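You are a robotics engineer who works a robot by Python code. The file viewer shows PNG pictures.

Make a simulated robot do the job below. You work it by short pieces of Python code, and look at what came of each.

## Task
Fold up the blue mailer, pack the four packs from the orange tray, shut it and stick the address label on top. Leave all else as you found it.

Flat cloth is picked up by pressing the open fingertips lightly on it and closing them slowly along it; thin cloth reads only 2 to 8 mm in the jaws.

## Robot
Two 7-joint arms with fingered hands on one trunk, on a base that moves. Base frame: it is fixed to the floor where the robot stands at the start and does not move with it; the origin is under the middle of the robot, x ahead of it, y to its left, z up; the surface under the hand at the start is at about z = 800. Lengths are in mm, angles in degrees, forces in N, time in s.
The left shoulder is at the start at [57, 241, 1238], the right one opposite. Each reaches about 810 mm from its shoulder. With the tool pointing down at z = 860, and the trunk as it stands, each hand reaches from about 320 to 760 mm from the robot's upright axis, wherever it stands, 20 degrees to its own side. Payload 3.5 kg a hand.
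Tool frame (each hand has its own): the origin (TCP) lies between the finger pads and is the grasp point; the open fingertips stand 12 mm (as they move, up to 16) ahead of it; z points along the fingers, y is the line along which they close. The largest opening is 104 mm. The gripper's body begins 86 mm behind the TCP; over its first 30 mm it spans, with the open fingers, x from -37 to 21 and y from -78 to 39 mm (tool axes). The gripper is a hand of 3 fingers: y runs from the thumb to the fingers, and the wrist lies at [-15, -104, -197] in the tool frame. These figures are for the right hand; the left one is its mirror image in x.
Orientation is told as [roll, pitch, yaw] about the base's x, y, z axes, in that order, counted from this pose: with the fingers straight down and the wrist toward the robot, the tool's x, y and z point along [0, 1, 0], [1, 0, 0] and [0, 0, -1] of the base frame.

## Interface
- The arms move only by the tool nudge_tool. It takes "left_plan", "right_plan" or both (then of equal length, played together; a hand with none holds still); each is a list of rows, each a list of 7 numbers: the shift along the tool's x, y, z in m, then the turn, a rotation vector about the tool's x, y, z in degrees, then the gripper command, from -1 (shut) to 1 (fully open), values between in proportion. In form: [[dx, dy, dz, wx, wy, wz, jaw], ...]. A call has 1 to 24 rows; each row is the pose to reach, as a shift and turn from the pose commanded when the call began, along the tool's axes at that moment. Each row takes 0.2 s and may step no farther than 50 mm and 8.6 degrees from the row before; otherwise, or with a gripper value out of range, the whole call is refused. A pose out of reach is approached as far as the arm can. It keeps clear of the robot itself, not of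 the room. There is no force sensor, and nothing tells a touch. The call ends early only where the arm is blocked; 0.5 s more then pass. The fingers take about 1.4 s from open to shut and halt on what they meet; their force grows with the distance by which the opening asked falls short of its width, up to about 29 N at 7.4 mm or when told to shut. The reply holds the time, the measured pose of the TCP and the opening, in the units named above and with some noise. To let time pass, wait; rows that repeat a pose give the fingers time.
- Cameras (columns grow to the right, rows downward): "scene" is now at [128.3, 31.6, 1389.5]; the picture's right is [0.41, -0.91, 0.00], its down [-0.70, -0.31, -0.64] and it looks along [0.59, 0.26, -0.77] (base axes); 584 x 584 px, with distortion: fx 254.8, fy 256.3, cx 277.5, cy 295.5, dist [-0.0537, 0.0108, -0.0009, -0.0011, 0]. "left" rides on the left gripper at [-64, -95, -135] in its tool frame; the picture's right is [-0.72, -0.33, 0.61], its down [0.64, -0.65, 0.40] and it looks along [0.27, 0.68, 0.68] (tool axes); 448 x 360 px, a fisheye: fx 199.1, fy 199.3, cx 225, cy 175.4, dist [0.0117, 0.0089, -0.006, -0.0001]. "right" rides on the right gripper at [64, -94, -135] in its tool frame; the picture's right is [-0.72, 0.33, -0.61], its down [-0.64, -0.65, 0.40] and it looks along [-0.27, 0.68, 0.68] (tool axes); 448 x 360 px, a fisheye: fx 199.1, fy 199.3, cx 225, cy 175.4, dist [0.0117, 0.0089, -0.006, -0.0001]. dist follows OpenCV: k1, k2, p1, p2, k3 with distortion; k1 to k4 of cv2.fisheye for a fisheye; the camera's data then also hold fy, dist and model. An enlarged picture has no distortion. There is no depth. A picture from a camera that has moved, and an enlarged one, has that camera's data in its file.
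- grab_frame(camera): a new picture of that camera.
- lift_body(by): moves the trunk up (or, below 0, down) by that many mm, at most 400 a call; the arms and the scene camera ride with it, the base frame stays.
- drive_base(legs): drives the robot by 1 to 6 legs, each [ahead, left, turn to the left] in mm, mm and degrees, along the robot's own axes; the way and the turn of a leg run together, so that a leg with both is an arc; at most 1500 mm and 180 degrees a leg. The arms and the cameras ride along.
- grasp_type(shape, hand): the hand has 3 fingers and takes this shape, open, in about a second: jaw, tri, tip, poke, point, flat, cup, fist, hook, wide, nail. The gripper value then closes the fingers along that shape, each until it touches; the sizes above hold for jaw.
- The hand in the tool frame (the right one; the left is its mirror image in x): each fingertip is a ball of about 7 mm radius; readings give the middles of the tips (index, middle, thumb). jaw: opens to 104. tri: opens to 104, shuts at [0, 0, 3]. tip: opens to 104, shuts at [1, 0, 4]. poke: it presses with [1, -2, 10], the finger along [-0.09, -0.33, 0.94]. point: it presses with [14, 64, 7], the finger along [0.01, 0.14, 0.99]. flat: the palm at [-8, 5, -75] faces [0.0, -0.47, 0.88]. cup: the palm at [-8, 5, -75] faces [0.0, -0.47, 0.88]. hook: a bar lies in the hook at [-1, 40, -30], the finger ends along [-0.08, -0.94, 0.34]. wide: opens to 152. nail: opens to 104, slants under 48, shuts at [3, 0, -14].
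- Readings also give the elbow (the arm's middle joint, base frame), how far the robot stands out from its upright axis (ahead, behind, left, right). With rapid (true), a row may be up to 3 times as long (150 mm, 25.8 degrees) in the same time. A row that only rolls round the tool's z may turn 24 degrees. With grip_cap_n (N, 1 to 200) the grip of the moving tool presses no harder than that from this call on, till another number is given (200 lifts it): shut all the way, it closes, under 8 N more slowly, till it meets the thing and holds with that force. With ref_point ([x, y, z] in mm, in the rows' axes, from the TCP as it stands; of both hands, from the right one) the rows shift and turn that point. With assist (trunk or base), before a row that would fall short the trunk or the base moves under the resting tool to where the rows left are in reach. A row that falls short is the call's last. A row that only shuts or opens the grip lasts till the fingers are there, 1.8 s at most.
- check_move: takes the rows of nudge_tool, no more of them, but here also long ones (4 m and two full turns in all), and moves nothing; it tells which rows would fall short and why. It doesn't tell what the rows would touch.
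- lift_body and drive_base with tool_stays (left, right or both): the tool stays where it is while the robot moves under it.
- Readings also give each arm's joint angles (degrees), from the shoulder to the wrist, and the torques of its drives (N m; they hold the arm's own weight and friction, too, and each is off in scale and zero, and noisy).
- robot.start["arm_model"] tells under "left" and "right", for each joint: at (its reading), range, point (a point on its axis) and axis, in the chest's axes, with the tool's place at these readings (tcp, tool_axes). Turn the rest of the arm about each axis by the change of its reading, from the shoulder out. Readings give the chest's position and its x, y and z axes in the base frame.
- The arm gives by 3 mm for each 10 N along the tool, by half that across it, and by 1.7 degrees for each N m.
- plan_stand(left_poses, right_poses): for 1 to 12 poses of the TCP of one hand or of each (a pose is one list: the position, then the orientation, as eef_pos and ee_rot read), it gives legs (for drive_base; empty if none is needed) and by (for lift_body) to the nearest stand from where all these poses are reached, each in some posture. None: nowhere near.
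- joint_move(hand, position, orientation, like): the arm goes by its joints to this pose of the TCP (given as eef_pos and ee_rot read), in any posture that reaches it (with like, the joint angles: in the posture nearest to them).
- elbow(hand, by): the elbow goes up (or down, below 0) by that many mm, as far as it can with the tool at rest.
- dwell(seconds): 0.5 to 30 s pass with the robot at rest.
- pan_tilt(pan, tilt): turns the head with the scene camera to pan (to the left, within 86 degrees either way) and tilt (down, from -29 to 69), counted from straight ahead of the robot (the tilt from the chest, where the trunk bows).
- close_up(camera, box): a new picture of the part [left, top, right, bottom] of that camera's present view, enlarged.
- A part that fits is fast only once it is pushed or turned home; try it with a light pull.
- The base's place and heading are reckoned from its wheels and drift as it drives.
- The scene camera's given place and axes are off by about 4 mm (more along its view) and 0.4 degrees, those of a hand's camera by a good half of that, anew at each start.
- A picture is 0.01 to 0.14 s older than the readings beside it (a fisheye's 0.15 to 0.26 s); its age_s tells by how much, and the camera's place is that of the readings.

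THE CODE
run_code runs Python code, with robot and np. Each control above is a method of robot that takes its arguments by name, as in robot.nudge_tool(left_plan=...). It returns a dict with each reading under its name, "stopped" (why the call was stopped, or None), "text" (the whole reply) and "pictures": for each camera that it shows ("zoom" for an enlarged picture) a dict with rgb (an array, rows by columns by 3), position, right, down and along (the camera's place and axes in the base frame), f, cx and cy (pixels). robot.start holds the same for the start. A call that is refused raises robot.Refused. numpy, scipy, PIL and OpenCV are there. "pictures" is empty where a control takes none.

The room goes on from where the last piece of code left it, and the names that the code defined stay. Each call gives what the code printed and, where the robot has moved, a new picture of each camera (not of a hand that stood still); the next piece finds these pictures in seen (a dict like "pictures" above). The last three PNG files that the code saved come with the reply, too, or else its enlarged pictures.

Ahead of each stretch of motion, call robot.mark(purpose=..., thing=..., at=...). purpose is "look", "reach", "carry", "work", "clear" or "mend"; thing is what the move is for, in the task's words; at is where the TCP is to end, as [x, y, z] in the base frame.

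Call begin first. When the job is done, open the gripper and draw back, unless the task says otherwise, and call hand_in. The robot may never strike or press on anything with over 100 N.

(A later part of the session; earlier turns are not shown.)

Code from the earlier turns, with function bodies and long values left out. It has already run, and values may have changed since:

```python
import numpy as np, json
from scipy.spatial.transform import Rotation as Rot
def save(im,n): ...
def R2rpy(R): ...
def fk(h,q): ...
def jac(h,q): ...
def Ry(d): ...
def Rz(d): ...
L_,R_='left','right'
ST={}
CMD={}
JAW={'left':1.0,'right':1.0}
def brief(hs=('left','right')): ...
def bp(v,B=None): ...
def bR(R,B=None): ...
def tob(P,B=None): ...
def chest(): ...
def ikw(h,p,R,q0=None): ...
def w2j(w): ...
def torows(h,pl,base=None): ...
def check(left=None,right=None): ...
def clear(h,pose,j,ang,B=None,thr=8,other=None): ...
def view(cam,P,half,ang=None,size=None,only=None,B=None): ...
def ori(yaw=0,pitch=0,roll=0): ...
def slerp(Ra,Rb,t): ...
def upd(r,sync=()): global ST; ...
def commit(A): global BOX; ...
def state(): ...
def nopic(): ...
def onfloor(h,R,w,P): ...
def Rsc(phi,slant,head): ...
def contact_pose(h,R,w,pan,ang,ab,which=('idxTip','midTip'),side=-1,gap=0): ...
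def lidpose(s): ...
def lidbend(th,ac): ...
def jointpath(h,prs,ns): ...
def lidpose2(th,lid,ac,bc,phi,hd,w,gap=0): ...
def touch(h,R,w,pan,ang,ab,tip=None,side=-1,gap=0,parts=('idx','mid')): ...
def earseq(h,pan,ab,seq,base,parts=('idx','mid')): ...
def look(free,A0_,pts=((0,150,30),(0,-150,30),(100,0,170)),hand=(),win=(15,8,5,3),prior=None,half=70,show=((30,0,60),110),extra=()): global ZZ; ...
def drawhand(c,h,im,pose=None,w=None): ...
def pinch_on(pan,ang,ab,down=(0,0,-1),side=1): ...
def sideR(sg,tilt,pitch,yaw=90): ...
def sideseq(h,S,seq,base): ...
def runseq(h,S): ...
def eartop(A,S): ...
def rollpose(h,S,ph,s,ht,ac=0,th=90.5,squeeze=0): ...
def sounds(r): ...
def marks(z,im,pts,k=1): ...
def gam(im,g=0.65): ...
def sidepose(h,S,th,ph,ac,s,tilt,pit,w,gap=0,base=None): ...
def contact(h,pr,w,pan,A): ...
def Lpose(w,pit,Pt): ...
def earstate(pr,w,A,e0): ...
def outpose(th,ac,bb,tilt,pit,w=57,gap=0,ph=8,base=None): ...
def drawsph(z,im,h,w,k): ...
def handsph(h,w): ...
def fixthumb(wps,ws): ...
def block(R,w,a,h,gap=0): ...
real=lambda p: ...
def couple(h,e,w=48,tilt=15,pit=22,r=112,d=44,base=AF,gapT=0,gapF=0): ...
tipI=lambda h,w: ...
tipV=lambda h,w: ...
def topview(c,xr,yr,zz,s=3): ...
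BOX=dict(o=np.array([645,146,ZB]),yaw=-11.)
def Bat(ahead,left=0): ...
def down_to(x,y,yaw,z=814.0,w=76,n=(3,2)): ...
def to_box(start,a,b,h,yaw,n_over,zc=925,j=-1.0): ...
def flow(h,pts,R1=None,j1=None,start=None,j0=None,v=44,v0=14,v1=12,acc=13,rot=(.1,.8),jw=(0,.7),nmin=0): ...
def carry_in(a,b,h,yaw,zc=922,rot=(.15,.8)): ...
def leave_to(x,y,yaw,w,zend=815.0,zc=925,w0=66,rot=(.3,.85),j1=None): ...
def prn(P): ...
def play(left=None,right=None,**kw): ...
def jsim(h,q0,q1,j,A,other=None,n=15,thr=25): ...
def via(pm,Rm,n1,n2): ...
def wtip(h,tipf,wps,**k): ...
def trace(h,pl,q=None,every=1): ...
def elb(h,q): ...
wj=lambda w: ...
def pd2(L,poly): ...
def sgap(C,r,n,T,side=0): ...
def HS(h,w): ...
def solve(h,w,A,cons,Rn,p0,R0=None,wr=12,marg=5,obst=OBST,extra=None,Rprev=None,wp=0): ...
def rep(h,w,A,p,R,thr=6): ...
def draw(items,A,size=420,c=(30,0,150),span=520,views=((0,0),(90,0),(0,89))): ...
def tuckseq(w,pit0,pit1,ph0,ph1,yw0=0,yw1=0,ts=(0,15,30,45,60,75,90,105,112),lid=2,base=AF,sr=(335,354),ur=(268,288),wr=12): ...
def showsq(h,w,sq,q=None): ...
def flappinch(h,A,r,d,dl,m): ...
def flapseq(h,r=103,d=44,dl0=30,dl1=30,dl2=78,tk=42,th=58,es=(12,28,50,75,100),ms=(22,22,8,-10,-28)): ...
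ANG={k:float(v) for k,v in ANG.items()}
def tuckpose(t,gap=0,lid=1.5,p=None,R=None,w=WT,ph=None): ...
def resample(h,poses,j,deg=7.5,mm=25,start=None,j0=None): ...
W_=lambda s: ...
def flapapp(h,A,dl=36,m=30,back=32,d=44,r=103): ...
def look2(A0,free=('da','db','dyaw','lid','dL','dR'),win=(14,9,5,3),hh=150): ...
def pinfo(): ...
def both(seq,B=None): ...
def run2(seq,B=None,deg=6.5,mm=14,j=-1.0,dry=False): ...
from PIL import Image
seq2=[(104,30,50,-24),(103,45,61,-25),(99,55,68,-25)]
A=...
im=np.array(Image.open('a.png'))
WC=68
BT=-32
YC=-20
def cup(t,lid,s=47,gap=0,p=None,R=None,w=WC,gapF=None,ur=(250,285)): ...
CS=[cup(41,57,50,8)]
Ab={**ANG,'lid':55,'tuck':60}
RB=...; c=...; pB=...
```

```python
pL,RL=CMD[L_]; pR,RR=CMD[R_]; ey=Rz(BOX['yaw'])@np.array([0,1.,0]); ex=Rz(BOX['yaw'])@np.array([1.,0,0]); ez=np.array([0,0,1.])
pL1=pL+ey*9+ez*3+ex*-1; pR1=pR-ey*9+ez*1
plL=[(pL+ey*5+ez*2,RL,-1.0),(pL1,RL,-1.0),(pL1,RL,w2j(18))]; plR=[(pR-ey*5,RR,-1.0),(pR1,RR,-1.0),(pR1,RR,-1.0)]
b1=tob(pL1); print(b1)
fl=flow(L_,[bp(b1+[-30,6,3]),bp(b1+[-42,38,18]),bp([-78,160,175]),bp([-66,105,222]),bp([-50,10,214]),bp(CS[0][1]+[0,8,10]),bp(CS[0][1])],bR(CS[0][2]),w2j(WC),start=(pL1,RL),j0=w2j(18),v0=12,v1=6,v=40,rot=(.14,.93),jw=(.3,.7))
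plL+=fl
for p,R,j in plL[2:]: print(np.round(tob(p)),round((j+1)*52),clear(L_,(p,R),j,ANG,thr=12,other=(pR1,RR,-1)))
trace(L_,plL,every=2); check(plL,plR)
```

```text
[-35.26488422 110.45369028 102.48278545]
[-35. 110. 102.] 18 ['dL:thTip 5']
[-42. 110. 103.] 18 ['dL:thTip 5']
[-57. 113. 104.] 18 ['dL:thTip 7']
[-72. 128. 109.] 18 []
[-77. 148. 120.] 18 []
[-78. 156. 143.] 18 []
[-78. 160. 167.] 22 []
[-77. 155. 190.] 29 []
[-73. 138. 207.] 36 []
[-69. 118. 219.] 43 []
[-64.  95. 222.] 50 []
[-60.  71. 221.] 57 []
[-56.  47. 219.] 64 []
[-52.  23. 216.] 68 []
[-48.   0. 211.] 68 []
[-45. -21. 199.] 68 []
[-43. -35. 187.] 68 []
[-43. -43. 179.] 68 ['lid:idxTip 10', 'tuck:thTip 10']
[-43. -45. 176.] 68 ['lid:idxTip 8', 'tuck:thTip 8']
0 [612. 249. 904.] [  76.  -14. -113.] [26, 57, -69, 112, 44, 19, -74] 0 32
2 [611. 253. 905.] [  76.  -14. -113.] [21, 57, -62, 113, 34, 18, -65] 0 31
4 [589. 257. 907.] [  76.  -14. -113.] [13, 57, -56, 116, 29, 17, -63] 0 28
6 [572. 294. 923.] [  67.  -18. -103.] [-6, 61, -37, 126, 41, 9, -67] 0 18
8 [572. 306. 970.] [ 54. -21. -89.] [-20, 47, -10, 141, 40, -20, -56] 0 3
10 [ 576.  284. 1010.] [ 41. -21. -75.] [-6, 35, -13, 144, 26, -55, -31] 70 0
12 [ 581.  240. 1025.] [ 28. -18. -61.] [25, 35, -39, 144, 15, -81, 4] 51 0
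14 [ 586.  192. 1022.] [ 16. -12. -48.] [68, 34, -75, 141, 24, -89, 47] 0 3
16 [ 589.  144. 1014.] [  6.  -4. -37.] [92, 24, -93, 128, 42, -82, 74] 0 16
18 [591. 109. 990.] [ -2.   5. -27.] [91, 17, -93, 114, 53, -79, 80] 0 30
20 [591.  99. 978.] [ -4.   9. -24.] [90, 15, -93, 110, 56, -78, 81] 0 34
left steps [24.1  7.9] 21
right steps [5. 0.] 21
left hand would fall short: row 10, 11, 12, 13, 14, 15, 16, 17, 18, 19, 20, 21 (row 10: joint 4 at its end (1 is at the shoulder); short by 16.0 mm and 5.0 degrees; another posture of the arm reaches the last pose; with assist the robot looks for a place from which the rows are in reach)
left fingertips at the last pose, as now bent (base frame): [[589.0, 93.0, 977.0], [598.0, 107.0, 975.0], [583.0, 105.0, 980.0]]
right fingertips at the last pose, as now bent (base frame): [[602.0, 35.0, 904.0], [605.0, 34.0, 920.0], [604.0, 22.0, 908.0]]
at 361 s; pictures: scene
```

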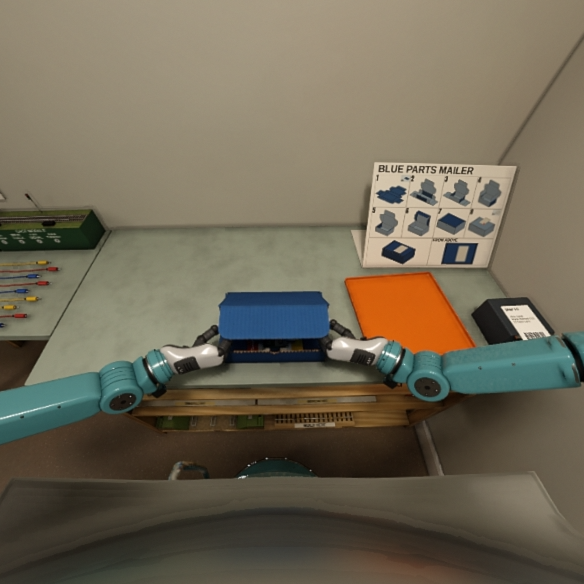

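```python
RLb=Rz(-BOX['yaw'])@RL; Rm=ori(-72,8); Re=CS[0][2]; pe=CS[0][1]
wp=[(b1+[-30,6,3],RLb,18),(b1+[-40,36,14],slerp(RLb,Rm,.1),18),([-52,166,146],slerp(RLb,Rm,.45),24),([-18,152,190],slerp(RLb,Rm,.85),40),([-6,100,208],slerp(Rm,Re,.15),56),([-22,20,208],slerp(Rm,Re,.6),WC),(pe+[3,12,14],slerp(Rm,Re,.95),WC),(pe,Re,WC)]
fl=resample(L_,[(bp(p),bR(R)) for p,R,w in wp],[w2j(w) for p,R,w in wp],deg=8,mm=26,start=(pL1,RL),j0=w2j(18))
plL=plL[:3]+[((pL1*2+bp(b1+[-30,6,3]))/3,RL,w2j(18))]+fl
for p,R,j in plL[2:]: print(np.round(tob(p)),round((j+1)*52),clear(L_,(p,R),j,ANG,thr=14,other=(pR1,RR,-1)))
trace(L_,plL,every=2); check(plL,plR)
```

```text
[-35. 110. 102.] 18 ['dL:thTip 5']
[-45. 112. 103.] 18 ['dL:midTip 5']
[-62. 114. 105.] 18 ['dL:thTip 10']
[-72. 134. 111.] 18 []
[-75. 150. 120.] 19 []
[-70. 158. 128.] 20 []
[-62. 163. 136.] 22 []
[-53. 166. 145.] 24 []
[-45. 166. 155.] 28 []
[-35. 163. 167.] 31 []
[-26. 159. 178.] 35 []
[-19. 153. 189.] 39 []
[-13. 138. 199.] 46 []
[ -7. 111. 207.] 53 []
[ -6.  86. 208.] 58 []
[-10.  61. 208.] 62 []
[-17.  37. 208.] 65 []
[-24.  14. 208.] 68 []
[-32.  -8. 202.] 68 []
[-39. -29. 192.] 68 []
[-43. -45. 176.] 68 ['lid:idxTip 8', 'tuck:thTip 8']
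0 [612. 249. 904.] [  76.  -14. -113.] [26, 57, -69, 112, 44, 19, -74] 0 32
2 [611. 253. 905.] [  76.  -14. -113.] [21, 57, -62, 113, 34, 18, -65] 0 31
4 [585. 259. 907.] [  76.  -14. -113.] [12, 58, -55, 117, 30, 17, -64] 0 27
6 [575. 296. 922.] [  65.  -16. -108.] [6, 67, -48, 125, 37, 11, -58] 0 19
8 [589. 308. 939.] [  50.  -17. -100.] [17, 73, -50, 130, 48, -3, -46] 0 14
10 [606. 309. 958.] [ 34. -17. -92.] [35, 73, -56, 131, 67, -19, -43] 0 13
12 [624. 301. 981.] [ 19. -14. -85.] [45, 65, -50, 125, 79, -41, -35] 0 19
14 [ 636.  279. 1002.] [  6. -10. -76.] [56, 55, -52, 119, 81, -56, -20] 0 25
16 [ 638.  227. 1011.] [ -2.  -5. -64.] [68, 45, -63, 116, 74, -62, 6] 0 28
18 [ 623.  178. 1011.] [ -4.   0. -50.] [78, 37, -75, 118, 61, -67, 37] 0 26
20 [ 605.  134. 1005.] [ -5.   5. -36.] [88, 25, -86, 116, 57, -74, 64] 0 28
22 [591.  99. 978.] [ -4.   9. -24.] [90, 15, -93, 110, 56, -78, 81] 0 34
left steps [28.8  7.6] 23
right steps [5. 0.] 23
left hand would fall short: row 13, 14, 15, 16, 17, 18, 19, 20, 21, 22, 23 (row 13: joint 3, 5 at its end (1 is at the shoulder); short by 8.0 mm and 4.0 degrees; another posture of the arm reaches the last pose; with assist the robot looks for a place from which the rows are in reach)
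left fingertips at the last pose, as now bent (base frame): [[589.0, 93.0, 977.0], [598.0, 107.0, 975.0], [583.0, 105.0, 980.0]]
right fingertips at the last pose, as now bent (base frame): [[602.0, 35.0, 904.0], [605.0, 34.0, 920.0], [604.0, 22.0, 908.0]]
at 361 s; pictures: scene
```

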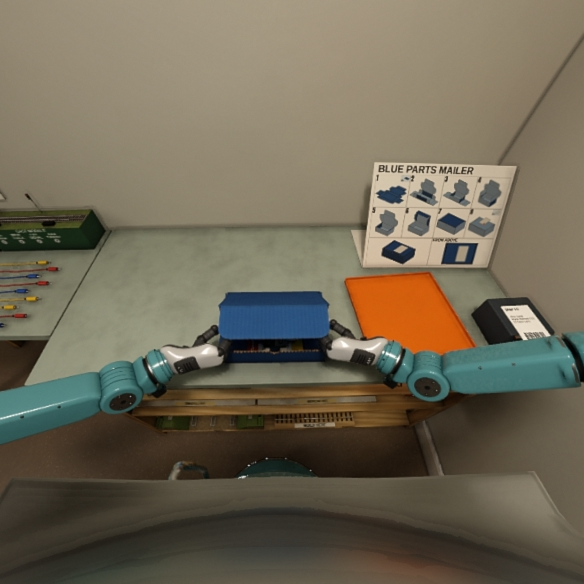

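```python
def mkL(yaw_first,Rm,dz=0):
    Ra=Rz(yaw_first)
    wp=[(b1+[-30,6,3],RLb,18),(b1+[-40,36,14],Rz(yaw_first*.35)@slerp(RLb,Rm,.1),18),([-52,166,146],Ra@slerp(RLb,Rm,.45),24),([-18,152,190],Rz(yaw_first*.4)@slerp(RLb,Rm,.85),40),([-6,100,208],slerp(Rm,Re,.15),56),([-22,20,208],slerp(Rm,Re,.6),WC),(pe+[3,12,14],slerp(Rm,Re,.95),WC),(pe,Re,WC)]
    fl=resample(L_,[(bp(p),bR(R)) for p,R,w in wp],[w2j(w) for p,R,w in wp],deg=8.2,mm=28,start=(pL1,RL),j0=w2j(18))
    return plL[:4]+fl
def chk(h,pl):
    n=len(pl); idx=np.unique(np.round(np.linspace(0,n-1,min(n,24))).astype(int))
    t=robot.check_move(**{h+'_plan':torows(h,[pl[i] for i in idx])})['text'].split('\n')[0]
    return 'ok' if 'every row' in t else t[t.find('('):][:70]
for ym,pm in ((-72,8),(-85,0),(-95,0),(-60,0)):
    for yf in (-24,-16,-8,8,16):
        pl=mkL(yf,ori(ym,pm)); print(ym,pm,yf,len(pl),chk(L_,pl))
```

```text
-72 8 -24 24 (row 19: joint 3, 7 at its end (1 is at the shoulder); short by 17.0 m
-72 8 -16 23 (row 18: joint 3, 7 at its end (1 is at the shoulder); short by 17.0 m
-72 8 -8 22 (row 17: joint 3, 7 at its end (1 is at the shoulder); short by 15.0 m
-72 8 8 22 (row 12: joint 3, 5 at its end (1 is at the shoulder); short by 4.0 mm
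-72 8 16 22 (row 12: joint 3, 5 at its end (1 is at the shoulder); short by 4.0 mm
-85 0 -24 25 (row 19: joint 3, 7 at its end (1 is at the shoulder); short by 6.0 mm
-85 0 -16 24 (row 19: joint 3, 7 at its end (1 is at the shoulder); short by 6.0 mm
-85 0 -8 23 (row 19: joint 3, 7 at its end (1 is at the shoulder); short by 23.0 m
-85 0 8 23 (row 11: joint 3, 5 at its end (1 is at the shoulder); short by 5.0 mm
-85 0 16 23 (row 11: joint 3, 5 at its end (1 is at the shoulder); short by 4.0 mm
-95 0 -24 26 (row 20: joint 3, 7 at its end (1 is at the shoulder); short by 19.0 m
-95 0 -16 25 (row 20: joint 3, 7 at its end (1 is at the shoulder); short by 19.0 m
-95 0 -8 24 (row 20: joint 3, 7 at its end (1 is at the shoulder); short by 18.0 m
-95 0 8 24 (row 11: joint 3, 5 at its end (1 is at the shoulder); short by 8.0 mm
-95 0 16 24 (row 11: joint 3, 5 at its end (1 is at the shoulder); short by 8.0 mm
-60 0 -24 24 (row 17: joint 3, 7 at its end (1 is at the shoulder); short by 17.0 m
-60 0 -16 23 ok
-60 0 -8 23 ok
-60 0 8 22 (row 12: joint 3, 5 at its end (1 is at the shoulder); short by 9.0 mm
-60 0 16 23 (row 13: joint 3, 5 at its end (1 is at the shoulder); short by 15.0 m
at 361 s; pictures: scene
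```

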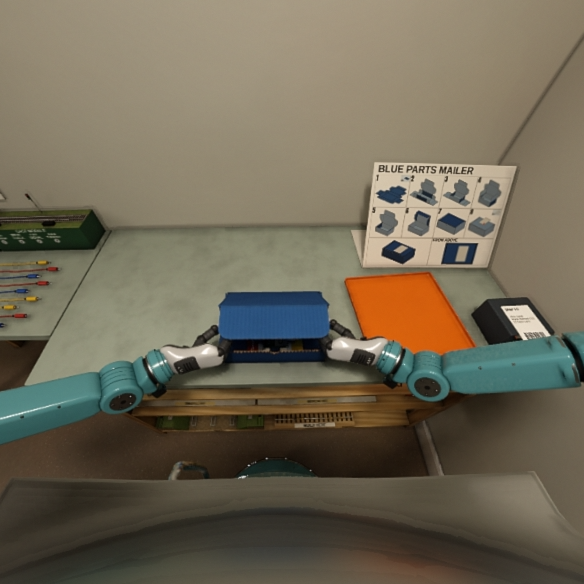

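```python
def jtrace(h,q0,q1,j,A,other=None,n=13,thr=30):
    Cp,CR=chest()
    for t in np.linspace(0,1,n):
        p,R=fk(h,np.array(q0)+(np.array(q1)-q0)*t)[:2]; p=Cp+CR@p; R=CR@R
        print(round(t,2),tob(p).round(),(Rz(-BOX['yaw'])@R[:,2]).round(2),clear(h,(p,R),j,A,None,thr,other))
def ikn(h,p,R,q0):
    """nearest posture, no drift"""
    Cp,CR=chest(); p=CR.T@(p-Cp); R=CR.T@R; q=np.array(q0,float)
    for k in range(100):
        J,pp,RR=jac(h,q); e=np.r_[p-pp,200*Rot.from_matrix(R@RR.T).as_rotvec()]; J=J.copy(); J[3:]*=200
        dq=J.T@np.linalg.solve(J@J.T+100*np.eye(6),e); n=np.abs(dq).max(); q=q+np.degrees(dq*min(1,.2/max(n,1e-9)))
        if n<1e-4: break
    return q
pw=np.array([-66,165,135.]); Rw=slerp(RLb,ori(-60,0),.08)
qw=ikn(L_,bp(pw),bR(Rw),ST['left_joint angles']); print(qw.round())
for pg,Rg in (([-22,20,208],slerp(ori(-72,8),Re,.6)),(pe+[0,5,25],Re)):
    qg=ikn(L_,bp(pg),bR(Rg),[80,25,-90,112,55,-75,60]); print(qg.round()); jtrace(L_,qw,qg,w2j(18),ANG,(pR1,RR,-1))
```

```text
[ 29.  74. -74. 125.  58.  22. -77.]
[ 85.  33. -83. 118.  60. -67.  49.]
0.0 [-66. 165. 135.] [ 0.89 -0.32 -0.34] ['tuck:mid 29']
0.08 [-59. 143. 128.] [ 0.82 -0.35 -0.46] ['lid:midTip 29', 'tuck:mid 7', 'dL:midTip 18']
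0.17 [-53. 122. 124.] [ 0.73 -0.38 -0.57] ['lid:mid 21', 'tuck:mid -10', 'dL:midTip 2']
0.25 [-49. 103. 122.] [ 0.63 -0.39 -0.67] ['lid:mid 14', 'tuck:mid -10', 'dL:thTip -2', 'sL:thTip 29']
0.33 [-46.  86. 123.] [ 0.53 -0.38 -0.76] ['lid:mid 5', 'tuck:idx -10', 'dL:th -1']
0.42 [-43.  71. 126.] [ 0.42 -0.37 -0.83] ['lid:mid -3', 'tuck:idx -9', 'dL:th 5']
0.5 [-41.  58. 132.] [ 0.32 -0.33 -0.89] ['lid:mid -9', 'tuck:th -9', 'dL:th 14']
0.58 [-39.  47. 140.] [ 0.22 -0.29 -0.93] ['lid:mid -7', 'tuck:th -9', 'dL:th 21']
0.67 [-36.  38. 150.] [ 0.13 -0.24 -0.96] ['lid:idx -6', 'tuck:idx -7']
0.75 [-34.  31. 161.] [ 0.06 -0.18 -0.98] ['lid:idxTip -6', 'tuck:th -8']
0.83 [-30.  26. 175.] [-0.   -0.13 -0.99] ['lid:thTip 1', 'tuck:thTip -3']
0.92 [-26.  22. 191.] [-0.05 -0.08 -1.  ] ['lid:thTip 15', 'tuck:thTip 14']
1.0 [-22.  20. 208.] [-0.07 -0.04 -1.  ] []
[ 86.  15. -84. 111.  56. -86.  77.]
0.0 [-66. 165. 135.] [ 0.89 -0.32 -0.34] ['tuck:mid 29']
0.08 [-61. 135. 121.] [ 0.79 -0.36 -0.49] ['tuck:mid 0', 'dL:midTip 12']
0.17 [-59. 107. 111.] [ 0.67 -0.39 -0.63] ['tuck:mid -9', 'eFL:thTip 23', 'dL:thTip 3', 'oL:thTip 20', 'sL:thTip 19', 'iL:thTip 21']
0.25 [-58.  80. 105.] [ 0.54 -0.4  -0.74] ['front:thTip 27', 'lid:mid 24', 'tuck:idx -11', 'eFL:thTip 25', 'dL:th 6', 'oL:th 23', 'sL:th 19', 'iL:thTip 20']
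0.33 [-58.  57. 103.] [ 0.4  -0.39 -0.83] ['front:thTip 24', 'lid:mid 15', 'tuck:mid -10', 'dL:th 18']
0.42 [-59.  36. 105.] [ 0.26 -0.35 -0.9 ] ['front:thTip 24', 'lid:mid 6', 'tuck:th -17']
0.5 [-59.  18. 111.] [ 0.13 -0.3  -0.95] ['front:thTip 28', 'lid:mid -2', 'tuck:th -15']
0.58 [-59.   3. 119.] [ 0.02 -0.24 -0.97] ['lid:mid -10', 'tuck:th -13']
0.67 [-58.  -9. 131.] [-0.08 -0.17 -0.98] ['lid:mid -10', 'tuck:idx -9']
0.75 [-56. -20. 145.] [-0.14 -0.11 -0.98] ['lid:mid -7', 'tuck:th -9']
0.83 [-53. -28. 161.] [-0.18 -0.07 -0.98] ['lid:mid -7', 'tuck:idx -7']
0.92 [-49. -35. 179.] [-0.19 -0.04 -0.98] ['lid:midTip -1', 'tuck:midTip -1']
1.0 [-43. -40. 201.] [-0.17 -0.02 -0.98] ['lid:midTip 21', 'tuck:midTip 21']
at 361 s; pictures: none, as the robot has not moved
```

```python
for pw in (np.array([-70,160,128.]),):
  Rw=slerp(RLb,ori(-60,0),.05); qw=ikn(L_,bp(pw),bR(Rw),ST['left_joint angles']); print(qw.round())
  for pg,Rg in (([-18,160,200],slerp(RLb,ori(-68,5),.8)),([-10,140,215],ori(-65,3))):
    qg=ikn(L_,bp(pg),bR(Rg),[50,62,-70,120,70,-45,-25]); print(qg.round()); jtrace(L_,qw,qg,w2j(18),ANG,(pR1,RR,-1),n=9,thr=40)
```

```text
[ 29.  72. -75. 123.  55.  25. -78.]
[ 60.  64. -61. 125.  79. -46. -23.]
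0.0 [-70. 160. 128.] [ 0.89 -0.33 -0.3 ] ['tuck:mid 27', 'dL:idxTip 37']
0.12 [-51. 156. 127.] [ 0.85 -0.32 -0.41] ['lid:mid 32', 'tuck:mid 16', 'dL:idxTip 23']
0.25 [-36. 154. 129.] [ 0.8  -0.3  -0.52] ['lid:mid 18', 'tuck:idx 11', 'dL:mid 16']
0.38 [-24. 152. 135.] [ 0.73 -0.28 -0.62] ['lid:mid 9', 'tuck:idx 7', 'dL:idx 9']
0.5 [-16. 152. 143.] [ 0.65 -0.25 -0.71] ['lid:idx 5', 'tuck:idx 8', 'dL:idx 6']
0.62 [-11. 152. 154.] [ 0.57 -0.22 -0.79] ['lid:idx 9', 'tuck:idx 13', 'dL:idx 9']
0.75 [-10. 153. 167.] [ 0.48 -0.19 -0.86] ['lid:idx 19', 'tuck:idx 23', 'dL:idx 20']
0.88 [-13. 156. 183.] [ 0.38 -0.15 -0.91] ['lid:idxTip 30', 'tuck:idx 34', 'dL:idxTip 30']
1.0 [-18. 160. 200.] [ 0.28 -0.11 -0.95] []
[ 68.  53. -60. 116.  83. -63.  -8.]
0.0 [-70. 160. 128.] [ 0.89 -0.33 -0.3 ] ['tuck:mid 27', 'dL:idxTip 37']
0.12 [-46. 153. 121.] [ 0.84 -0.32 -0.45] ['lid:mid 29', 'tuck:mid 12', 'dL:idxTip 17', 'oL:idxTip 39', 'sL:idxTip 39']
0.25 [-26. 147. 119.] [ 0.76 -0.29 -0.58] ['lid:mid 8', 'tuck:mid 6', 'dL:idx 3', 'oL:idxTip 37', 'sL:idxTip 36', 'iL:idxTip 38']
0.38 [-11. 143. 123.] [ 0.66 -0.26 -0.7 ] ['lid:mid -2', 'tuck:idx -1', 'dL:idx -5', 'sL:idxTip 39']
0.5 [ -1. 140. 132.] [ 0.55 -0.23 -0.81] ['lid:idx -6', 'tuck:idx 1', 'dL:idx -6']
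0.62 [  4. 137. 147.] [ 0.42 -0.19 -0.89] ['lid:idxTip 4', 'tuck:idx 19', 'dL:idxTip 4']
0.75 [  4. 136. 166.] [ 0.29 -0.15 -0.95] ['lid:idxTip 15', 'tuck:idx 30', 'dL:idxTip 16']
0.88 [ -1. 137. 189.] [ 0.15 -0.1  -0.98] ['lid:idxTip 30', 'tuck:idxTip 34', 'dL:idxTip 31']
1.0 [-10. 140. 215.] [ 0.02 -0.05 -1.  ] []
at 361 s; pictures: none, as the robot has not moved
```

```python
pw=np.array([-70,182,130.])
fl=flow(L_,[bp(b1+[-30,6,3]),bp(b1+[-40,36,14]),bp(pw)],bR(Rw),w2j(18),start=(pL1,RL),j0=w2j(18),v0=12,v1=18,rot=(.3,1))
pl=plL[:3]+fl
for p,R,j in fl: print(np.round(tob(p)),clear(L_,(p,R),j,ANG,thr=14))
robot.mark(purpose='reach',thing='blue mailer: lid and tuck flap (left hand)',at=list(np.round(bp(CS[1][1]))))
r=play(pl,plR); state()
A=look(('da','db','dyaw','lid','tuck'),dict(ANG),pts=((0,100,80),(0,-100,80),(-40,0,160)),hand=(('left',(0,100,100),100),('right',(0,-100,100),100)),show=((0,0,110),190),half=110,win=(14,9,5,3))
im=np.array(Image.open('a.png')); save(gam(im),'a.png')
```

```text
[-45. 110. 103.] ['dL:thTip 5']
[-65. 116. 105.] ['dL:thTip 13']
[-75. 144. 116.] []
[-74. 168. 125.] []
[-70. 182. 130.] []
left tcp [-70.4 182.9 130.7] err [-0.4  0.9  0.7] w 19.5 F [-0.4  1.2  0.6] tips [[-74, 165, 128], [-67, 168, 144], [-63, 197, 125]] q [29, 76, -76, 122, 50, 28, -71]
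right tcp [ -28.3 -113.8  108. ] err [-0.8 -0.4  2.5] w 5.6 F [-0.1 -1.  -4.8] tips [[-29, -108, 104], [-26, -108, 118], [-25, -119, 107]] q [72, 54, -125, 111, 77, 42, -92]
t 363.7 None
{'da': '-1.2±0.1', 'db': '-1.1±0.2', 'dyaw': '0.6±0.1', 'lid': '56.5±0.1', 'tuck': '41.9±0.4'} [(83, 0.45), (81, 0.45), (83, 0.47), (88, 0.81), (54, 0.93)]
at 364 s; pictures: scene, right, left, a.png
```

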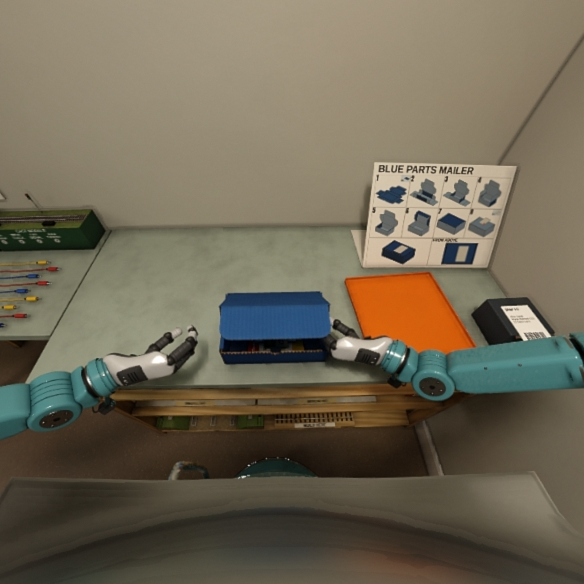

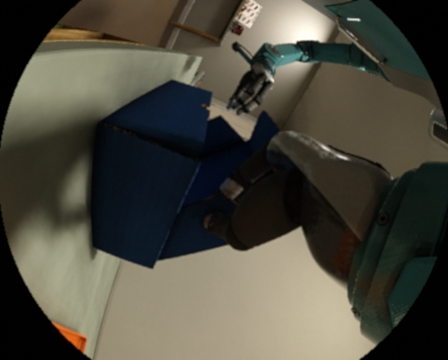

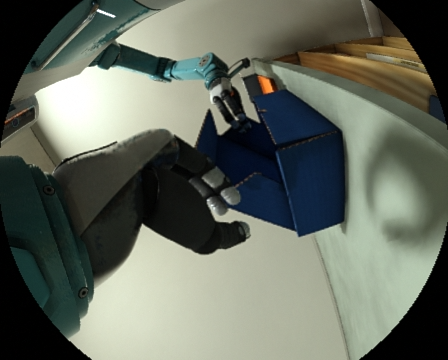

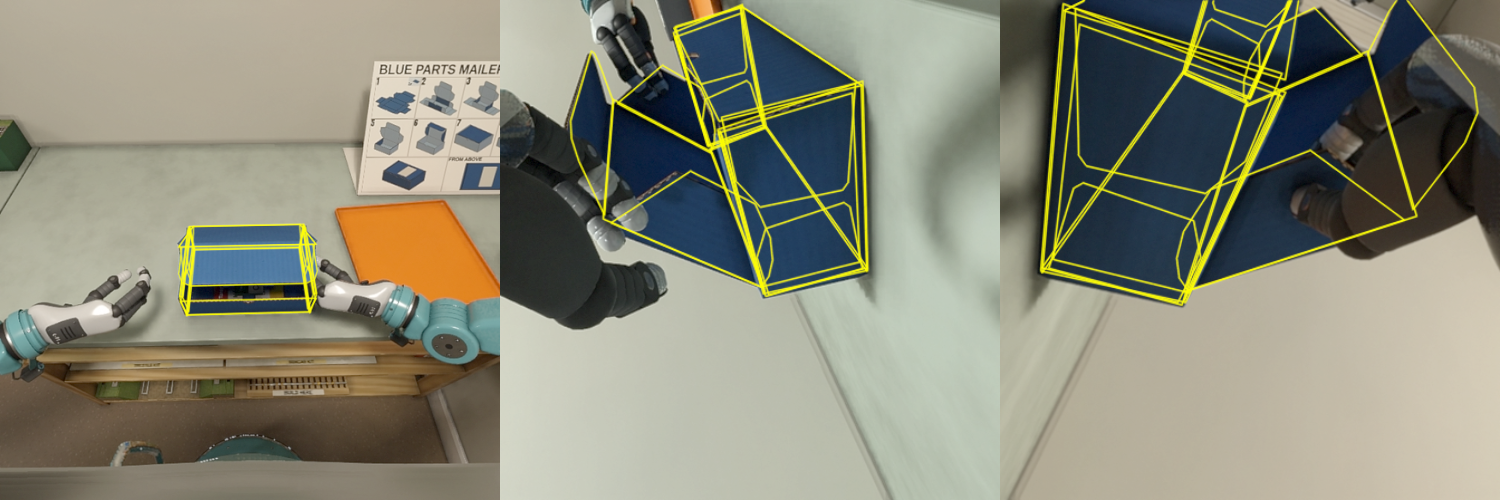

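```python
ANG.update({k:float(v) for k,v in commit(A).items()})
qw=np.array(ST['left_joint angles'])
pg=np.array([-15,176,212.]); Rg=slerp(RLb,ori(-66,4),.85)
qg=ikn(L_,bp(pg),bR(Rg),[55,62,-66,120,70,-45,-25]); print(qg.round()); jtrace(L_,qw,qg,w2j(18),ANG,(*CMD[R_],-1),n=9,thr=45)
print(elb(L_,qw).round(),elb(L_,qg).round())
```

```text
BOX [636.4 139.4 802.7] -3.99 edge a -130.0
[ 62.  65. -59. 124.  82. -50. -19.]
0.0 [-67. 183. 131.] [ 0.89 -0.34 -0.3 ] []
0.12 [-43. 181. 129.] [ 0.86 -0.31 -0.42] ['tuck:idx 38', 'dL:idx 42']
0.25 [-24. 179. 131.] [ 0.8  -0.27 -0.53] ['lid:mid 35', 'tuck:idx 34', 'dL:idx 34']
0.38 [-10. 177. 137.] [ 0.73 -0.24 -0.64] ['lid:idx 26', 'tuck:idx 30', 'dL:idx 27']
0.5 [ -1. 176. 146.] [ 0.65 -0.21 -0.73] ['lid:idx 25', 'tuck:idx 30', 'dL:idx 26']
0.62 [  3. 174. 159.] [ 0.55 -0.18 -0.82] ['lid:idx 33', 'tuck:idx 38', 'dL:idx 34']
0.75 [  1. 174. 174.] [ 0.44 -0.15 -0.88] ['lid:idx 42', 'dL:idx 42']
0.88 [ -5. 174. 192.] [ 0.33 -0.12 -0.94] []
1.0 [-15. 176. 212.] [ 0.22 -0.08 -0.97] []
[ 331.  693. 1145.] [ 414.  664. 1165.]
at 364 s; pictures: none, as the robot has not moved
```

```python
r=robot.joint_move(hand='left',position=[float(x) for x in bp(pg)],orientation=[float(x) for x in R2rpy(bR(Rg))],like=[float(x) for x in qg]); upd(r,(L_,)); brief((L_,))
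CS=[cup(42,56.5,50,7)]
for t,l,s in ((43,57,50),(48,56.5,50),(60,55.5,49),(74,55,47),(88,55,45),(101,56,43)): CS.append(cup(t,l,s,0,CS[-1][1],CS[-1][2]))
pe,Re=CS[0][1],CS[0][2]
fl=flow(L_,[bp([-8,100,214]),bp([-24,15,208]),bp(pe+[2,9,12]),bp(pe),bp(CS[1][1])],bR(CS[1][2]),w2j(WC),v0=22,v1=5,v=40,rot=(0,.8),jw=(0,.6))
for p,R,j in fl: print(np.round(tob(p)),round((j+1)*52),clear(L_,(p,R),j,ANG,thr=14,other=(*CMD[R_],-1)))
check(left=fl)
```

```text
left pos [ 633.6  316.1 1015. ] rot [10.6, -8.9, -74.7] w 19.5 err [0. 0. 0.] [0. 0. 0.] q [61, 65, -58, 124, 82, -51, -19]
t 366.0 stopped None
[-13. 156. 213.] 27 []
[-10. 124. 214.] 37 []
[ -8.  88. 214.] 46 []
[-14.  52. 212.] 55 []
[-24.  17. 208.] 64 []
[-34. -17. 199.] 68 []
[-41. -40. 185.] 68 []
[-43. -46. 170.] 68 ['lid:idxTip 3', 'tuck:thTip 2']
[-43. -46. 166.] 68 ['lid:idxTip -1', 'tuck:thTip -2']
left steps [36.6  7.7] 9
every row is in reach
left fingertips at the last pose, as now bent (base frame): [[601.0, 85.0, 962.0], [607.0, 100.0, 961.0], [574.0, 104.0, 968.0]]
at 366 s; pictures: scene, left
```

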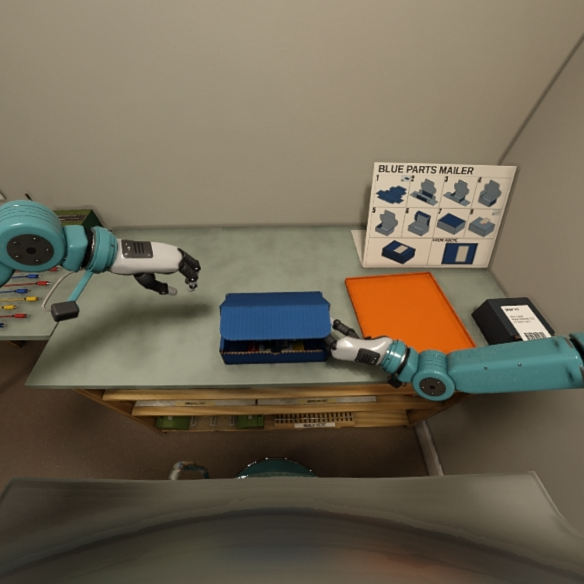

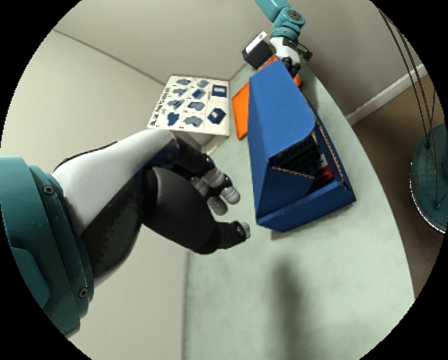

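```python
r=play(left=fl); state()
def look3(A0,free=('da','db','dyaw','lid','tuck'),win=(12,8,5,3),rh=True):
    A=look(free,A0,pts=((0,100,80),(0,-100,80),(-40,0,140)),hand=(('left',(-50,-20,130),110),)+((('right',(-20,-100,100),100),) if rh else ()),show=((0,0,110),190),half=110,win=win)
    save(gam(np.array(Image.open('a.png'))),'a.png'); return A
A=look3(dict(ANG))
```

```text
left tcp [-45.7 -47.3 167. ] err [-2.3 -1.4  1.3] w 66.5 F [ 0.3 -0.5 -4.8] tips [[-11, -67, 157], [-4, -51, 155], [-87, -33, 171]] q [68, 11, -72, 109, 41, -95, 67]
right tcp [ -29.5 -112.   105.1] err [-2.   0.1 -0.4] w 5.6 F [ 1.4  0.7 -1.6] tips [[-30, -106, 101], [-26, -106, 118], [-27, -117, 104]] q [72, 54, -125, 111, 77, 42, -92]
t 368.2 None
{'da': '-0.3±0.2', 'db': '-1.2±0.2', 'dyaw': '0.3±0.1', 'lid': '57.9±0.1', 'tuck': '41.0±0.5'} [(75, 0.47), (75, 0.5), (75, 0.46), (45, 0.51), (58, 0.51)]
at 368 s; pictures: scene, left, a.png
```

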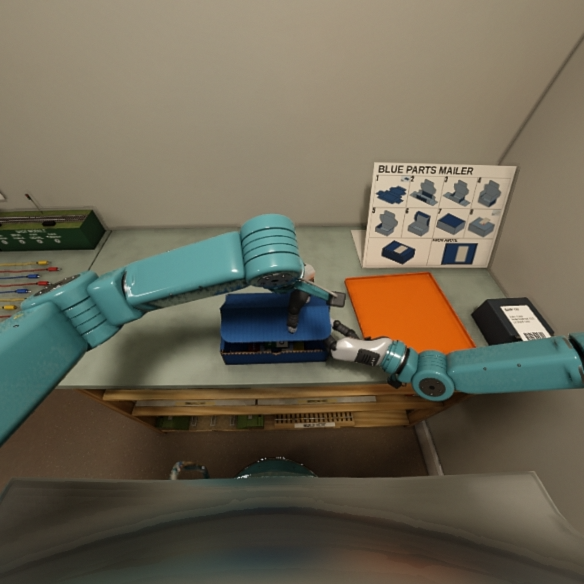

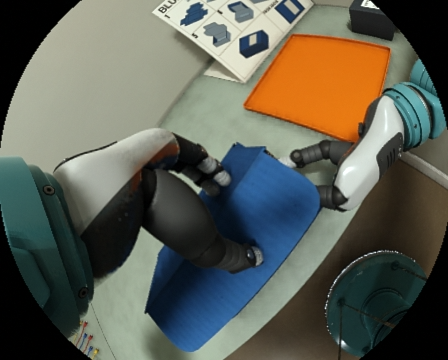

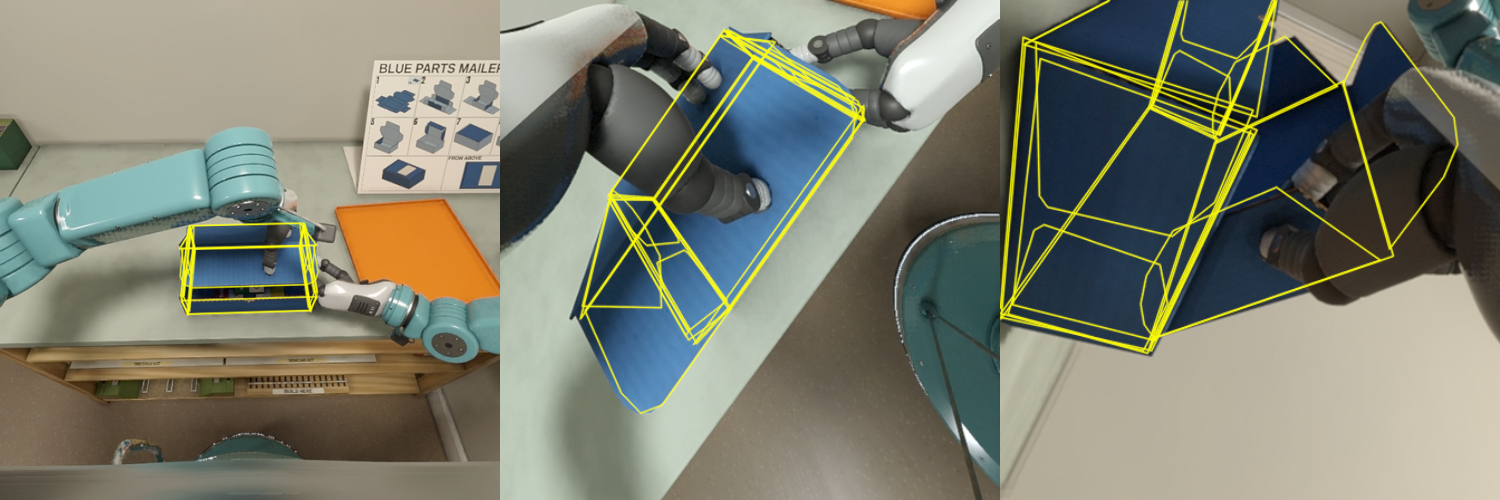

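```python
ANG.update({k:float(v) for k,v in commit(A).items()})
Ab={**ANG,'lid':55,'tuck':60}
pB,RB,c=solve(R_,102,Ab,[('F','back',-1,(118,130),(-62,-54),1.5),('T','oR',-1,(-40,60),(-178,-160),6)],ori(40),np.array([55,-92,55.]),wr=25,marg=4,obst=('lid','dR','back','oR','sR'))
print(pB.round(),R2rpy(RB).round(),c,rep(R_,102,Ab,pB,RB,12))
pR1,RR=CMD[R_]; b1=tob(pR1); RRb=Rz(-BOX['yaw'])@RR; print(b1)
def mkR(yf,pf):
    wp=[(b1+[-12,0,1],RRb,18),(b1+[-34,-6,3],RRb,18),(b1+[-44,-36,12],Rz(yf*.3)@slerp(RRb,RB,.08),18),([-45,-180,132],Rz(yf)@slerp(RRb,RB,pf),35),([20,-180,135],Rz(yf*.5)@slerp(RRb,RB,.75),70),([72,-135,112],slerp(RRb,RB,.95),102),(pB+[12,-10,12],RB,102),(pB,RB,102)]
    return [(pR1,RR,w2j(18))]+resample(R_,[(bp(p),bR(R)) for p,R,w in wp],[w2j(w) for p,R,w in wp],deg=8.2,mm=28,j0=w2j(18))
for yf in (-20,-10,0,10,20,30):
    for pf in (.3,.45):
        pl=mkR(yf,pf); print(yf,pf,len(pl),chk(R_,pl))
```

```text
BOX [636.  138.2 802.7] -3.67 edge a -129.7
[ 58. -99.  58.] [ 4.  2. 41.] 10.016031640395305 ['lid:th 11@228,-136', 'lid:idx 2@147,-61', 'dR:th 10@228,-104', 'back:idx 2@158,-61', 'oR:th 6@18,-198', 'sR:th 7@18,-178']
[ -27.68824421 -110.72243739  105.48558529]
-20 0.3 18 (row 12: joint 3, 5 at its end (1 is at the shoulder); short by 16.0 m
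-20 0.45 18 (row 12: joint 3, 5 at its end (1 is at the shoulder); short by 24.0 m
-10 0.3 17 (row 11: joint 3, 5 at its end (1 is at the shoulder); short by 7.0 mm
-10 0.45 17 (row 11: joint 3, 5 at its end (1 is at the shoulder); short by 14.0 m
0 0.3 17 (row 11: joint 3, 5 at its end (1 is at the shoulder); short by 4.0 mm
0 0.45 17 (row 11: joint 3, 5 at its end (1 is at the shoulder); short by 7.0 mm
10 0.3 17 (row 12: joint 3, 5 at its end (1 is at the shoulder); short by 13.0 m
10 0.45 17 (row 12: joint 3, 5 at its end (1 is at the shoulder); short by 17.0 m
20 0.3 18 ok
20 0.45 18 ok
30 0.3 19 ok
30 0.45 18 ok
at 368 s; pictures: scene
```

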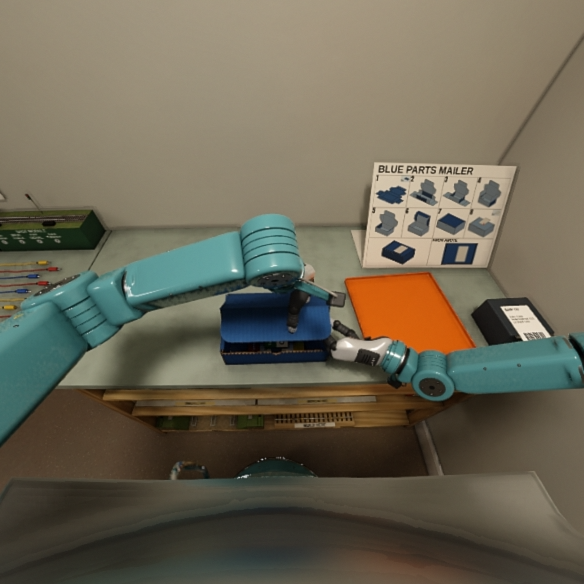

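```python
for yf,pf in ((20,.3),(20,.45),(25,.38),(30,.3),(30,.45)):
    pl=mkR(yf,pf); ext=[(pl[-1][0]+[0,0,80],bR(ori(a)),1.) for a in (20,0,-20)]
    print(yf,pf,chk(R_,pl+ext))
pl=mkR(25,.38)
for p,R,j in pl: print(np.round(tob(p)),round((j+1)*52),clear(R_,(p,R),j,ANG,thr=16,other=(*CMD[L_],JAW[L_])))
```

```text
20 0.3 ok
20 0.45 ok
25 0.38 ok
30 0.3 (row 20: joint 5, 7 at its end (1 is at the shoulder); short by 26.0 m
30 0.45 (row 19: joint 5, 7 at its end (1 is at the shoulder); short by 26.0 m
[ -28. -111.  105.] 18 ['tuck:mid 7', 'dR:midTip 6']
[ -56. -114.  108.] 18 ['tuck:mid 10', 'dR:midTip 8']
[ -70. -134.  114.] 18 ['tuck:mid 11']
[ -70. -155.  121.] 21 []
[ -62. -169.  126.] 26 []
[ -52. -178.  131.] 32 []
[ -42. -180.  132.] 37 []
[ -31. -181.  133.] 44 []
[ -20. -181.  134.] 50 []
[  -7. -181.  135.] 57 []
[   6. -181.  135.] 63 []
[  20. -180.  135.] 70 []
[  38. -173.  133.] 79 []
[  57. -158.  126.] 89 []
[  71. -142.  117.] 98 []
[  71. -127.  102.] 102 []
[  70. -113.   76.] 102 []
[ 58. -99.  58.] 102 ['back:idx 2', 'lid:idx 2', 'eBR:th 11', 'dR:th 11', 'oR:th 6', 'sR:th 7', 'iR:th 12']
at 368 s; pictures: scene
```

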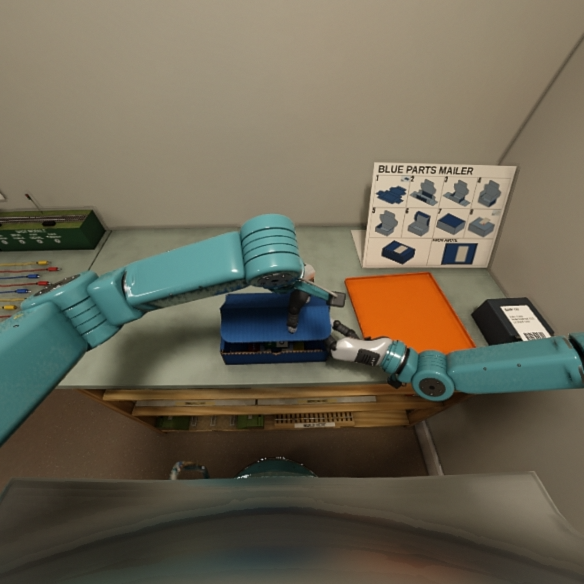

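```python
pl=mkR(22,.38); pl=[pl[0],(pl[0][0]*.6+pl[1][0]*.4,pl[0][1],pl[0][2])]+pl[1:]
ext=[(pl[-1][0]+[0,0,80],bR(ori(a)),1.) for a in (20,0,-20)]; print(chk(R_,pl+ext))
robot.mark(purpose='reach',thing='blue mailer: back wall (right hand backs the box)',at=list(np.round(bp(pB))))
r=play(right=pl[:-2]); state()
A=look3(dict(ANG),rh=False)
```

```text
ok
left tcp [-44.1 -45.  166.6] err [-0.8 -0.6  0.9] w 67.6 F [ 0.   0.5 -1.5] tips [[-8, -64, 157], [-3, -49, 155], [-83, -31, 170]] q [68, 11, -72, 109, 41, -95, 67]
right tcp [  71.1 -127.1   99.5] err [-0.3 -0.4 -1.5] w 96.4 F [ 1.1 -1.   0.5] tips [[110, -84, 97], [122, -96, 95], [27, -165, 97]] q [106, 33, -131, 95, 77, -18, 30]
t 373.0 None
{'da': '0.7±0.1', 'db': '0.0±0.2', 'dyaw': '0.3±0.1', 'lid': '58.6±0.2', 'tuck': '42.2±1.0'} [(81, 0.65), (81, 0.57), (82, 0.52), (40, 0.48)]
at 373 s; pictures: scene, right, a.png
```

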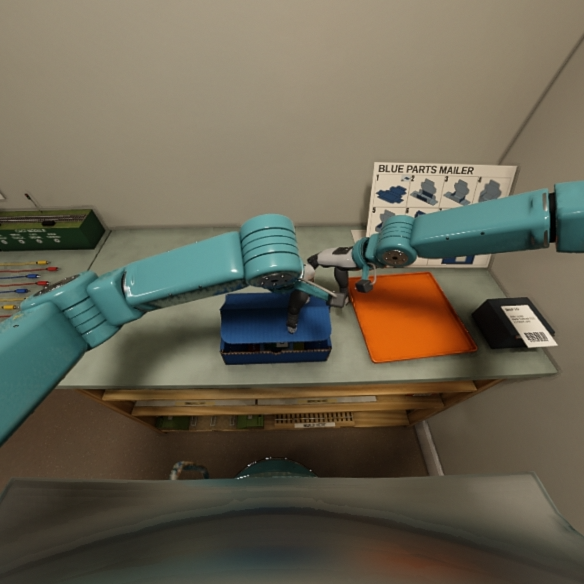

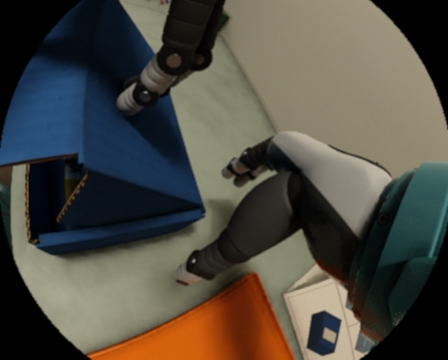

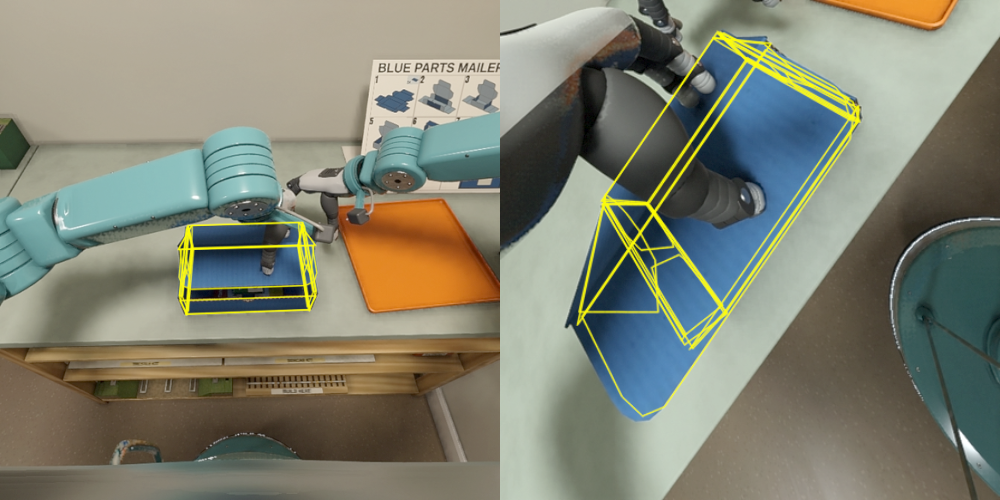

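```python
ANG.update({k:float(v) for k,v in commit(A).items()})
CS=[cup(43,58,50,0)]
for t,l,s in ((52,57.5,50),(63,57,49),(76,57,47),(90,57,45),(104,57,43)): CS.append(cup(t,l,s,0,CS[-1][1],CS[-1][2],ur=(244,285)))
showsq(L_,WC,CS)
pB2=pB+[-1.0,0,0]
plR=[(bp(pB+[12,-14,22]),bR(RB),w2j(102)),(bp(pB+[5,-4,4]),bR(RB),w2j(102)),(bp(pB2),bR(RB),w2j(102))]
pl=resample(L_,[W_(s) for s in CS[1:4]],w2j(WC),deg=4,mm=7)
plL=[(*CMD[L_],JAW[L_])]*3+pl
robot.mark(purpose='work',thing='blue mailer: fold the tuck down and into the box',at=list(np.round(bp(CS[-1][1]))))
r=play(plL,plR); state()
A=look3({**ANG,'tuck':72},win=(18,10,5,3))
```

```text
BOX [636.6 138.2 802.7] -3.32 edge a -130.3
43/58 [-45. -46. 163.] [-0.16 -0.01 -0.99] [ 0.93 -0.34 -0.14] 0.3 rot 1 ['lid:idxTip -0@274,-66', 'lid:midTip 3@269,-50', 'tuck:thTip 0@349,-32'] [86, 13, -91, 110, 52, -81, 82] 0 34
52/57.5 [-44. -47. 160.] [-0.08 -0.02 -1.  ] [ 0.94 -0.33 -0.07] 0.6 rot 5 ['lid:idxTip -0@273,-66', 'lid:midTip 3@268,-50', 'tuck:thTip 0@349,-33'] [86, 13, -94, 112, 46, -82, 86] 0 32
63/57 [-41. -45. 156.] [ 0.01 -0.01 -1.  ] [ 0.94 -0.33  0.01] 0.5 rot 5 ['lid:idxTip -0@269,-65', 'lid:midTip 3@265,-49', 'tuck:thTip 0@348,-31'] [85, 13, -95, 114, 39, -84, 87] 0 30
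76/57 [-36. -45. 150.] [ 0.09  0.   -1.  ] [ 0.94 -0.34  0.08] 0.0 rot 5 ['lid:idxTip 0@263,-65', 'lid:midTip 4@259,-49', 'tuck:thTip -0@346,-31'] [82, 12, -95, 115, 32, -87, 86] 0 28
90/57 [-31. -48. 143.] [ 0.17  0.02 -0.98] [ 0.92 -0.36  0.16] 0.7 rot 5 ['lid:idxTip 0@257,-68', 'lid:midTip 5@253,-53', 'tuck:thTip -0@346,-33'] [77, 12, -94, 115, 23, -90, 83] 0 25
104/57 [-23. -50. 137.] [ 0.22  0.05 -0.97] [ 0.89 -0.41  0.18] 7.6 rot 5 ['lid:idxTip 0@249,-72', 'tuck:thTip 0@345,-32'] [73, 11, -93, 113, 19, -90, 76] 0 25
left tcp [-38.4 -45.9 150.4] err [-2.3 -0.5  0.6] w 70.0 F [ 2.7 -0.5 -3.1] tips [[-2, -65, 149], [4, -50, 149], [-78, -30, 144]] q [66, 12, -81, 115, 23, -94, 72]
right tcp [ 57.5 -99.4  57.7] err [ 0.3 -0.9 -0. ] w 96.0 F [ 1.4 -0.3 -1.3] tips [[97, -57, 53], [108, -69, 51], [13, -137, 58]] q [94, 31, -122, 91, 70, -23, 34]
t 374.9 None
{'da': '0.1±0.1', 'db': '-0.0±0.2', 'dyaw': '-0.1±0.1', 'lid': '61.4±0.2', 'tuck': '65.1±1.2'} [(35, 0.31), (35, 0.32), (35, 0.27), (40, 0.64), (13, 0.6)]
at 375 s; pictures: scene, right, left, a.png
```

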